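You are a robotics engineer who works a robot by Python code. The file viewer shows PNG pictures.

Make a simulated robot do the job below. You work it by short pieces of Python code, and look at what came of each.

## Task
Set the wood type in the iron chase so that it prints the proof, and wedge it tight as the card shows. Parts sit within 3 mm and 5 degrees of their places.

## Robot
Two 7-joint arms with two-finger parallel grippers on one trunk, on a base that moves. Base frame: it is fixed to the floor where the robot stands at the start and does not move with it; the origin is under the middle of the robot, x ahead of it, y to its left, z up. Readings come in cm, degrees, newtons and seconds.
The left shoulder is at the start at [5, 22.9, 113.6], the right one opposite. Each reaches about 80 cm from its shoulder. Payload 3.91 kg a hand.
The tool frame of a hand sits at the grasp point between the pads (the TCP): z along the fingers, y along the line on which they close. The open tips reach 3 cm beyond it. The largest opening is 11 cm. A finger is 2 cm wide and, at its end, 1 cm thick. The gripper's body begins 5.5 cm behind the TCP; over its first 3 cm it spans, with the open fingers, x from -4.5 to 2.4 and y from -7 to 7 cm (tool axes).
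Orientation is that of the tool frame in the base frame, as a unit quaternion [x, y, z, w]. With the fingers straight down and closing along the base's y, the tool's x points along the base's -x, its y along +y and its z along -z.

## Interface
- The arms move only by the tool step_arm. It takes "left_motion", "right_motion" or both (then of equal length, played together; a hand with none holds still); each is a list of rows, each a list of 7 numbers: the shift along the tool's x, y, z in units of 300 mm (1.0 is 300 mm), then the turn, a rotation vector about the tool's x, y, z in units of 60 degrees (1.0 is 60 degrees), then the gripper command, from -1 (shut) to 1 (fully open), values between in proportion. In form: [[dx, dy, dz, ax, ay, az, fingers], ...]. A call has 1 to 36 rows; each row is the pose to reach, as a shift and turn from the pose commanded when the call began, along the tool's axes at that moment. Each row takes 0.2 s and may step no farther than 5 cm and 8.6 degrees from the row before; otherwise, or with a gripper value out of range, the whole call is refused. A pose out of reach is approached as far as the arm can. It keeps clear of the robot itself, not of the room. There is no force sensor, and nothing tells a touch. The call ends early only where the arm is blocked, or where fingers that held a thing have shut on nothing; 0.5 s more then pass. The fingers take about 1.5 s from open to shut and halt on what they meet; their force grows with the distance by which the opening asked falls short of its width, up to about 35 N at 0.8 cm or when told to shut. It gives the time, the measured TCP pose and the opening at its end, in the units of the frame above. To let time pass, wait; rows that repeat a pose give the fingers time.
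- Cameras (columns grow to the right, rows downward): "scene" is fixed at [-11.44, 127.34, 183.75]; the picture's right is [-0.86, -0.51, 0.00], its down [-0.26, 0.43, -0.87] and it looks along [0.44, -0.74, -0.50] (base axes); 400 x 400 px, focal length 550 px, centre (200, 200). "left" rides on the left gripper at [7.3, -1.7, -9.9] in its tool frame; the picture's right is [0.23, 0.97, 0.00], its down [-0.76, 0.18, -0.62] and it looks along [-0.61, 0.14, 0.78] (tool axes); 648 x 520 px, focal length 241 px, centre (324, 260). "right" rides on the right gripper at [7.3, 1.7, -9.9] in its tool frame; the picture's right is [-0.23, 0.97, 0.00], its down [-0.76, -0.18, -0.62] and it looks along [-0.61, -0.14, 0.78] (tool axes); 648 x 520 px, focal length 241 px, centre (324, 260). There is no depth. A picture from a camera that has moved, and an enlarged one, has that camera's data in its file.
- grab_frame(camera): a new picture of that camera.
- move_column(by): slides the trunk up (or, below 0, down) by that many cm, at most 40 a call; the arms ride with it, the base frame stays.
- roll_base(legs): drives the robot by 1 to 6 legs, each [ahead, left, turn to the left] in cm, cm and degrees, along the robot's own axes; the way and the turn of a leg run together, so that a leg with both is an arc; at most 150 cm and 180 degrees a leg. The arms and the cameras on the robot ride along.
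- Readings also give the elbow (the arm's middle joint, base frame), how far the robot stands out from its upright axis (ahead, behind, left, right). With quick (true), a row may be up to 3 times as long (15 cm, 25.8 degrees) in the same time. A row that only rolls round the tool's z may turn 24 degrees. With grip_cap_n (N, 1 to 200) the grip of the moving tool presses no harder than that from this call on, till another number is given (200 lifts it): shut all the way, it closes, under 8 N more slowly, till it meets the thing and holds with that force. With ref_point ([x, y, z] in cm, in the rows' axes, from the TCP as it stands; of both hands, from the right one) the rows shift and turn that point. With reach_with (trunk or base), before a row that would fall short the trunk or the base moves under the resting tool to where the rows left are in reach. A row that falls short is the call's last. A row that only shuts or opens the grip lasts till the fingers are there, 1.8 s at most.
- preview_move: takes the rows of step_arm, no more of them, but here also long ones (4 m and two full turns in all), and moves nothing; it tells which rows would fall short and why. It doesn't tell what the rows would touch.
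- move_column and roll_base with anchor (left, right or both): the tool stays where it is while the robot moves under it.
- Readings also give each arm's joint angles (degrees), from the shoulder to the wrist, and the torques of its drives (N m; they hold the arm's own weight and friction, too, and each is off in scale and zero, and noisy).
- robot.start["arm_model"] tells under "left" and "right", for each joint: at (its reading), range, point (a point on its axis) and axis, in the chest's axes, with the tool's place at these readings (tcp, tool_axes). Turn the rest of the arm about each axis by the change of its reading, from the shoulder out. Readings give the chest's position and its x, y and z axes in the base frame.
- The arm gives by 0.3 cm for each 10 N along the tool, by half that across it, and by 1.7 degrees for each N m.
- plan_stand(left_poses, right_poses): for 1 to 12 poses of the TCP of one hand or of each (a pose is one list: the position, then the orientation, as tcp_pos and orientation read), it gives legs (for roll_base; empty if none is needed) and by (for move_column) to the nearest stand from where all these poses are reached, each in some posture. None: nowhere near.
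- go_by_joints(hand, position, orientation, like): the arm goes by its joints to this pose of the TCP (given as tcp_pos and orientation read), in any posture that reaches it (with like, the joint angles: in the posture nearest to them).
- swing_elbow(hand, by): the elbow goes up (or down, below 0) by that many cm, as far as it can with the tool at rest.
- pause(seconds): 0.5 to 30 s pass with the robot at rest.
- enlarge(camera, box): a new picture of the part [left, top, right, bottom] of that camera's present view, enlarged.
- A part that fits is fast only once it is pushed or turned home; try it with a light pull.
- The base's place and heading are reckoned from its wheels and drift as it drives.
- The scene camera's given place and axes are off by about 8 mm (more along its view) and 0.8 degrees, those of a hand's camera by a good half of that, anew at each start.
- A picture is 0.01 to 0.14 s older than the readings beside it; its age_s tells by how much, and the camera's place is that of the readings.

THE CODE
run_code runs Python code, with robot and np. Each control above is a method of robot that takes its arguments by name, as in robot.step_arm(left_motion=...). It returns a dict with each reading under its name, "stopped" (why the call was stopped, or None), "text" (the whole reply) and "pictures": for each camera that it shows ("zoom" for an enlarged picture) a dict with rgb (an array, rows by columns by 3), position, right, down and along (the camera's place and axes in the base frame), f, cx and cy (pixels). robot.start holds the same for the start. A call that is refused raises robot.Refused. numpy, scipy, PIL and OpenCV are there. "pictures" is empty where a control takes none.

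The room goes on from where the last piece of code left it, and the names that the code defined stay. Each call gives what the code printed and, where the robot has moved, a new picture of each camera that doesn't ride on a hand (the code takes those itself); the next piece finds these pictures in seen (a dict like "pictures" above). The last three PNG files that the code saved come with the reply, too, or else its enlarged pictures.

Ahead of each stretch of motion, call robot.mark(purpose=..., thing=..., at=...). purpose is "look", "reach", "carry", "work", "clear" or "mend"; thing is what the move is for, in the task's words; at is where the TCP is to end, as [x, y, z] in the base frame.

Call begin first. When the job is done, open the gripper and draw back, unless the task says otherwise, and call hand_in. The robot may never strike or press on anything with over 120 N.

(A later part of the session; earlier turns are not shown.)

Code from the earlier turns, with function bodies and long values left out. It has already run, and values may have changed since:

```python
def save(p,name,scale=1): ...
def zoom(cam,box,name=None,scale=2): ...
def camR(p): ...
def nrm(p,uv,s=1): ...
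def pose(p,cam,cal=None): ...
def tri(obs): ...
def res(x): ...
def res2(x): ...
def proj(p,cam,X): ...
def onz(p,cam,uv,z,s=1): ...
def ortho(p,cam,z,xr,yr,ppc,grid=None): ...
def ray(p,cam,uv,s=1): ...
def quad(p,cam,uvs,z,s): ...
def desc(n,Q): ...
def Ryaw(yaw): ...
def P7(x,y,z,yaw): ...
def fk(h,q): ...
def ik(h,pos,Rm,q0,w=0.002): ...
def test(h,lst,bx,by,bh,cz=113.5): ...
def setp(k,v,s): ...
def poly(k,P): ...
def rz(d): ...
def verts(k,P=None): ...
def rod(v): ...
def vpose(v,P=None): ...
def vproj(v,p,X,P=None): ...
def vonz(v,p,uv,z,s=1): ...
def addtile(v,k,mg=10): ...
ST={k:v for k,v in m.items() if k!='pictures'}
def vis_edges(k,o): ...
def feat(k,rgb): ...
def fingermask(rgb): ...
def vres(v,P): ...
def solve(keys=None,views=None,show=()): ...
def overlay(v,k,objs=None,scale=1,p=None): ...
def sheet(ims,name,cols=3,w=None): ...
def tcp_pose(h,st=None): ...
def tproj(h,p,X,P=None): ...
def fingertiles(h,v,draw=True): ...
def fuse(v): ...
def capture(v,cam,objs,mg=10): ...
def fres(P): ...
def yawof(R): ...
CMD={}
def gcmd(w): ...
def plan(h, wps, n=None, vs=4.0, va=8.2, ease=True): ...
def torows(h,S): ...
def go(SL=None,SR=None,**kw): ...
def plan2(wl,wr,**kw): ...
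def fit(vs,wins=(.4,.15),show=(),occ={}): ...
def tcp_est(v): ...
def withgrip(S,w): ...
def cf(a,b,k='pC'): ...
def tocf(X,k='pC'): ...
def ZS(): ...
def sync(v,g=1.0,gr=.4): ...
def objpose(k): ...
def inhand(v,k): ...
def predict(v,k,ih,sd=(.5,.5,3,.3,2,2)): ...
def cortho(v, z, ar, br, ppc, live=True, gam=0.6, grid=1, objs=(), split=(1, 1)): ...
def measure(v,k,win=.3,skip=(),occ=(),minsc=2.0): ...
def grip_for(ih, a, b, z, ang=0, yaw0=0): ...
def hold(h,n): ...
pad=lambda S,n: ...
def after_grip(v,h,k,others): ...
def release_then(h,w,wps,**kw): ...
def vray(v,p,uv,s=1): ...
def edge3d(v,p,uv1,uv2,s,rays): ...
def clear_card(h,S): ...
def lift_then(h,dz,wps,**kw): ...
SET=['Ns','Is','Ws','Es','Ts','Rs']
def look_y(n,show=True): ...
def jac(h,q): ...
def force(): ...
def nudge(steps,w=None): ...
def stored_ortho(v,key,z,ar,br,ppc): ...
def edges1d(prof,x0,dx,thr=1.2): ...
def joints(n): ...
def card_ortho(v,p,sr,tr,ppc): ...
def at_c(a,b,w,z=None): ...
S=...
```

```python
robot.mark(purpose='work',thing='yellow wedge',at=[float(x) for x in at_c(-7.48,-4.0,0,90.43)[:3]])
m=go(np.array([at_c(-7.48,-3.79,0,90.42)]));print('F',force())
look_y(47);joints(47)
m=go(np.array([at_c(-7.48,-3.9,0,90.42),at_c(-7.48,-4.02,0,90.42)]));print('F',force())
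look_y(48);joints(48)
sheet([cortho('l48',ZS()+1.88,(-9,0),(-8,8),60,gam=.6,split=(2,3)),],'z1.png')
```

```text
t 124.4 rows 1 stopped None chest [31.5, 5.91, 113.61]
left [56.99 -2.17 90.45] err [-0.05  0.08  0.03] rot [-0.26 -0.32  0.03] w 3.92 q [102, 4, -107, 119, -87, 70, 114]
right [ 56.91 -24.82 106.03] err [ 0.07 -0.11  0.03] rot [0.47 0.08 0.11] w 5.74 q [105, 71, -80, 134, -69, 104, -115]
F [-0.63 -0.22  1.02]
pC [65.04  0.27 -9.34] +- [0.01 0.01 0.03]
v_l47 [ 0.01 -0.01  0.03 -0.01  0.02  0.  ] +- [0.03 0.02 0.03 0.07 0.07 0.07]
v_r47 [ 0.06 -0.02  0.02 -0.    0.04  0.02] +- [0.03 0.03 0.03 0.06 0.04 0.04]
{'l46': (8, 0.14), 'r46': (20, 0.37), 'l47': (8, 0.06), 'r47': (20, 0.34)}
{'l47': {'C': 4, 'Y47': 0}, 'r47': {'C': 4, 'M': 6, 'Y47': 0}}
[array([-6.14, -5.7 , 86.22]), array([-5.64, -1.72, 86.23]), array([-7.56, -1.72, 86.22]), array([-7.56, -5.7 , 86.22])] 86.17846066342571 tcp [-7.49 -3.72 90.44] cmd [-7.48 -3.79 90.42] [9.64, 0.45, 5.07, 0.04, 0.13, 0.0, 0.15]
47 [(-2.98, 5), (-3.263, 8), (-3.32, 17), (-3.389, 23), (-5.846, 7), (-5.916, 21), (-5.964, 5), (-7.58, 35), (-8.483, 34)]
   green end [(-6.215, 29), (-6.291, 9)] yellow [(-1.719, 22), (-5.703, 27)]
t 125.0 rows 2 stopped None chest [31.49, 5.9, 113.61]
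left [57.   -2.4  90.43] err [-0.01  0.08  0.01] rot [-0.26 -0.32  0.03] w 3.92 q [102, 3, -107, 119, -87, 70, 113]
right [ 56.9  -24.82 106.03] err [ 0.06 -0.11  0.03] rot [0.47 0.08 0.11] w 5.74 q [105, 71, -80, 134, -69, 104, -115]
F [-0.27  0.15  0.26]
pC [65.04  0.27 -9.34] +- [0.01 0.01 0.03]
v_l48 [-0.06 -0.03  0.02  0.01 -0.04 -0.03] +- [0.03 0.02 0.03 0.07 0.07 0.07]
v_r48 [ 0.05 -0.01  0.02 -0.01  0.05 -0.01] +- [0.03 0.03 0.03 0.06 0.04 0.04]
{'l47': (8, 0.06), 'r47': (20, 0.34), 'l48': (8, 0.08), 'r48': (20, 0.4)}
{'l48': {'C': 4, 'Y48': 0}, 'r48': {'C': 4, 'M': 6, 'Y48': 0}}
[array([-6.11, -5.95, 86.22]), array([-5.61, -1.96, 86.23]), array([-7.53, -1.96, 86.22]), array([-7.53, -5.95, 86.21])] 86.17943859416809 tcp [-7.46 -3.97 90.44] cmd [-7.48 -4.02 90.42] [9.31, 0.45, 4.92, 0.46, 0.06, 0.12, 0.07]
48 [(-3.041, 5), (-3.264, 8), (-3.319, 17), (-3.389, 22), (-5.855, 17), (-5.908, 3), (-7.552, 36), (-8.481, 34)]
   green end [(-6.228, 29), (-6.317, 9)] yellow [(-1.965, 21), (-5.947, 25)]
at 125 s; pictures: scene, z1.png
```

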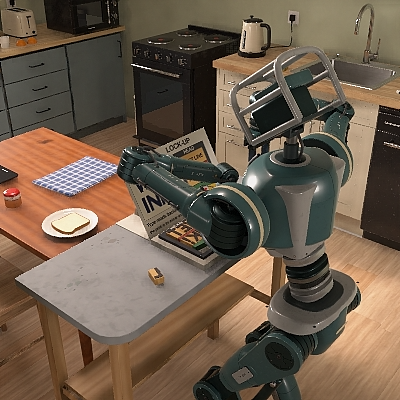

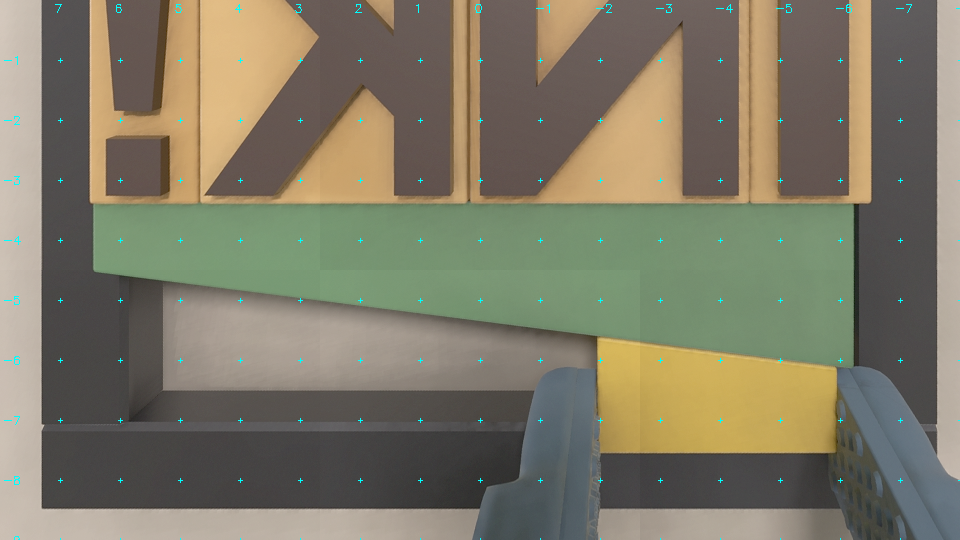

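```python
cl=CMD['left'];end=(*cf(2,16),106)
robot.mark(purpose='clear',thing='yellow wedge',at=[float(x) for x in end])
S=hold('left',1);S[0,4]=4.9;m=go(S);cl=CMD['left']
assert ST['left_width']>4.6
SL=lift_then('left',1.4,[(*cl['p'][:2],96,cl['yaw'],5.2),(*end,cl['yaw'],11)]);print(clear_card('left',SL))
SR=hold('right',len(SL));SR[:,4]=np.linspace(5.7,11,len(SL))
m=go(SL,SR)
capture('l50','left','CL',10);capture('r50','right','CM',10)
fit(['l50','r50'],wins=(.2,.1),show=['pC','pL','pM'],occ={'C':['G48','Y48']+SET})
sheet([cortho('l50',ZS()+1.9,(-10,10.5),(-9,9),55,gam=.8,split=(3,3))],'z1.png')
zoom('scene',[10,100,310,400],'z2.png',2.3);zoom('scene',[156,203,223,270],'z3.png',2);
```

```text
t 125.6 rows 1 stopped None chest [31.49, 5.91, 113.61]
left [57.   -2.4  90.42] err [-0.01  0.08  0.  ] rot [-0.26 -0.32  0.03] w 4.93 q [102, 3, -107, 119, -87, 70, 113]
right [ 56.9  -24.81 106.03] err [ 0.06 -0.1   0.03] rot [0.47 0.08 0.11] w 5.74 q [105, 71, -80, 134, -69, 104, -115]
[19.84 15.37 16.23 24.11]
t 128.0 rows 9 stopped None chest [31.5, 5.9, 113.61]
left [ 69.54  15.94 106.17] err [-0.07  0.2   0.17] rot [ 0.24  0.1  -0.09] w 10.94 q [116, 47, -96, 121, -68, 92, 74]
right [ 56.97 -24.8  106.08] err [ 0.13 -0.09  0.08] rot [-0.1   0.12  0.11] w 11.02 q [105, 71, -80, 134, -69, 104, -115]
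pM [  56.59  -23.56 -116.92] +- [0.01 0.01 0.05]
pL [ 65.9   22.1  -32.12] +- [0.01 0.01 0.09]
pC [65.04  0.27 -9.34] +- [0.01 0.01 0.03]
{'l48': (8, 0.1), 'r48': (20, 0.4), 'l50': (22, 0.21), 'r50': (22, 0.43)}
{'l50': {'C': 5, 'L': 6}, 'r50': {'C': 5, 'M': 6}}
at 128 s; pictures: scene, z1.png, z2.png, z3.png
```

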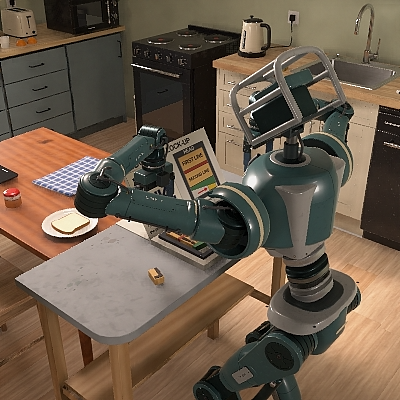

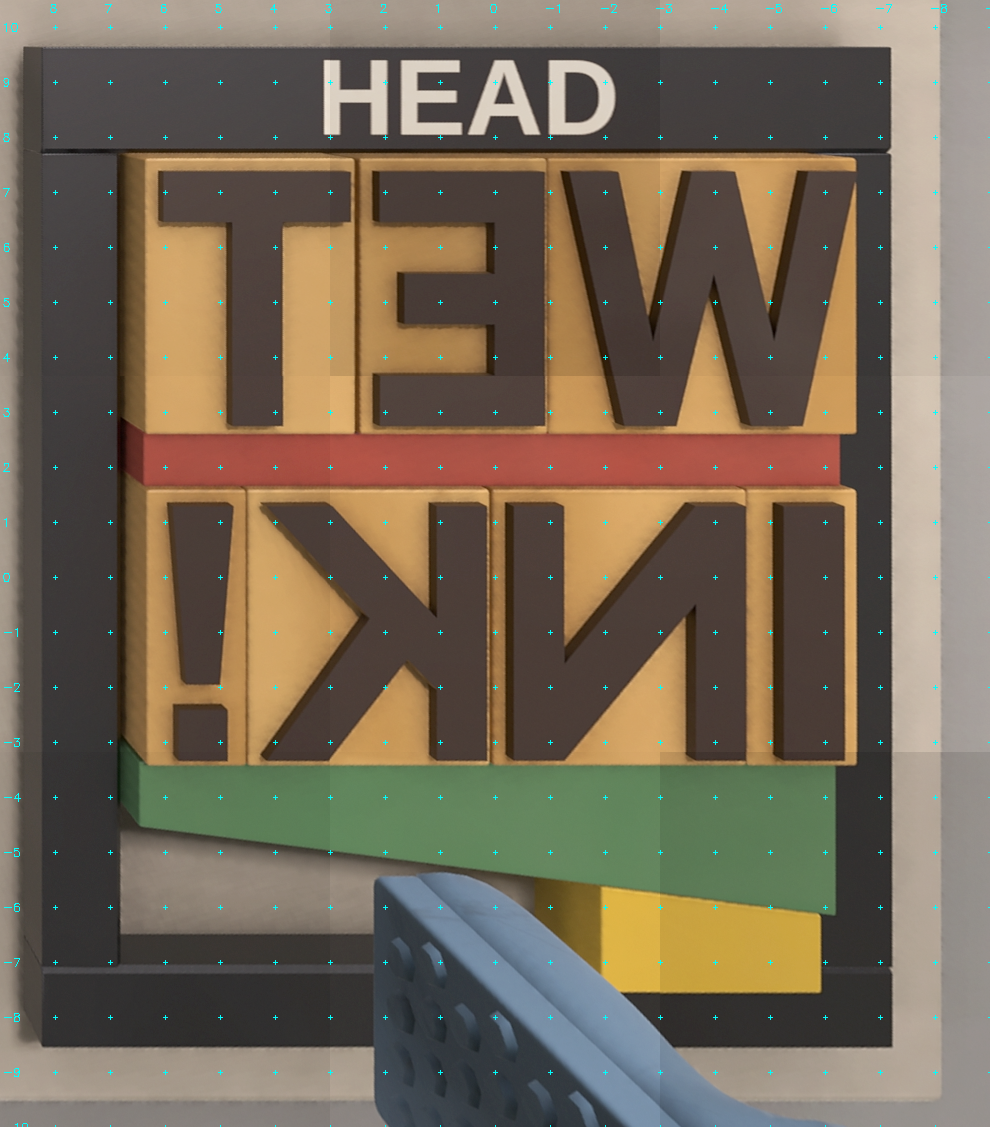

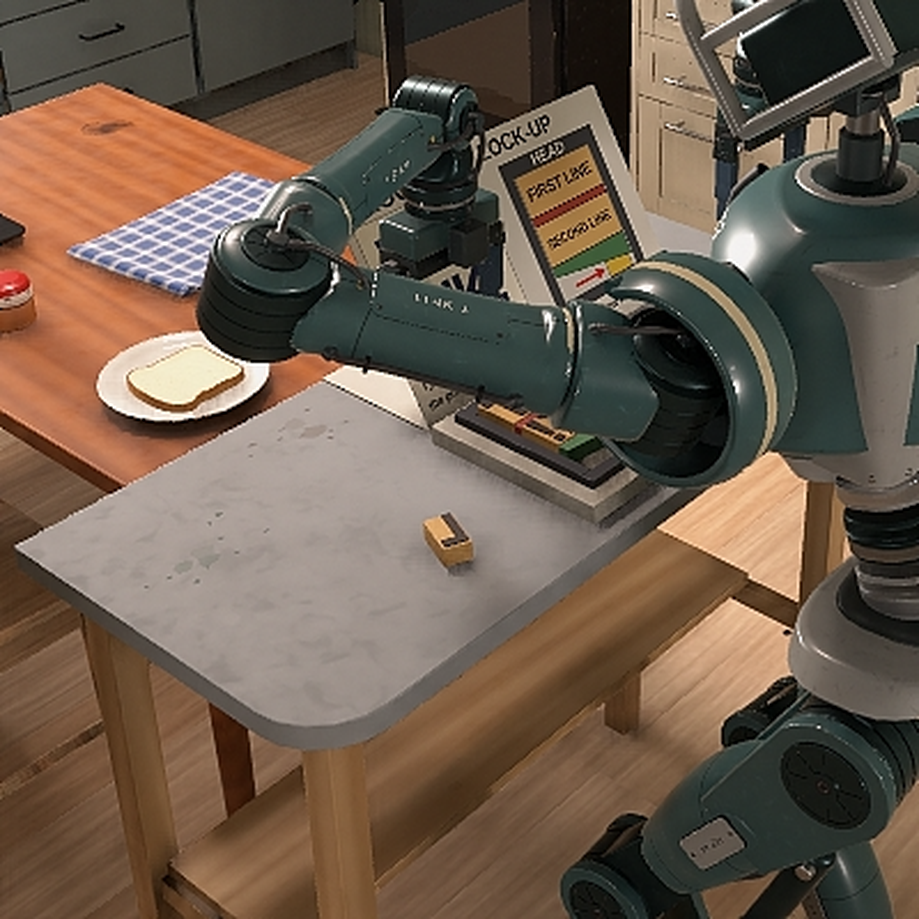

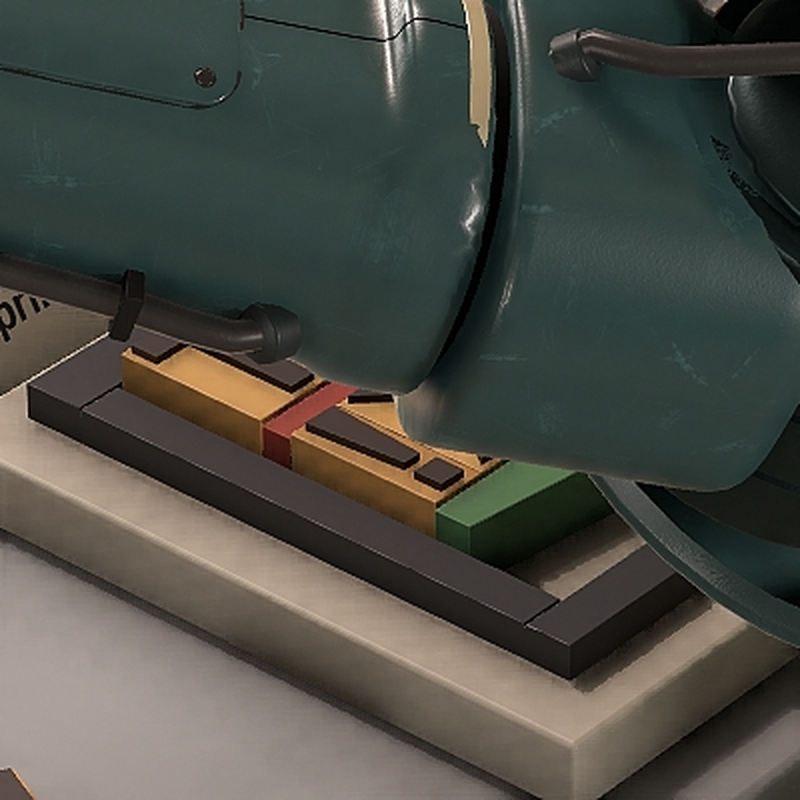

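Request:
hand_in()

```text
Handed in.
```

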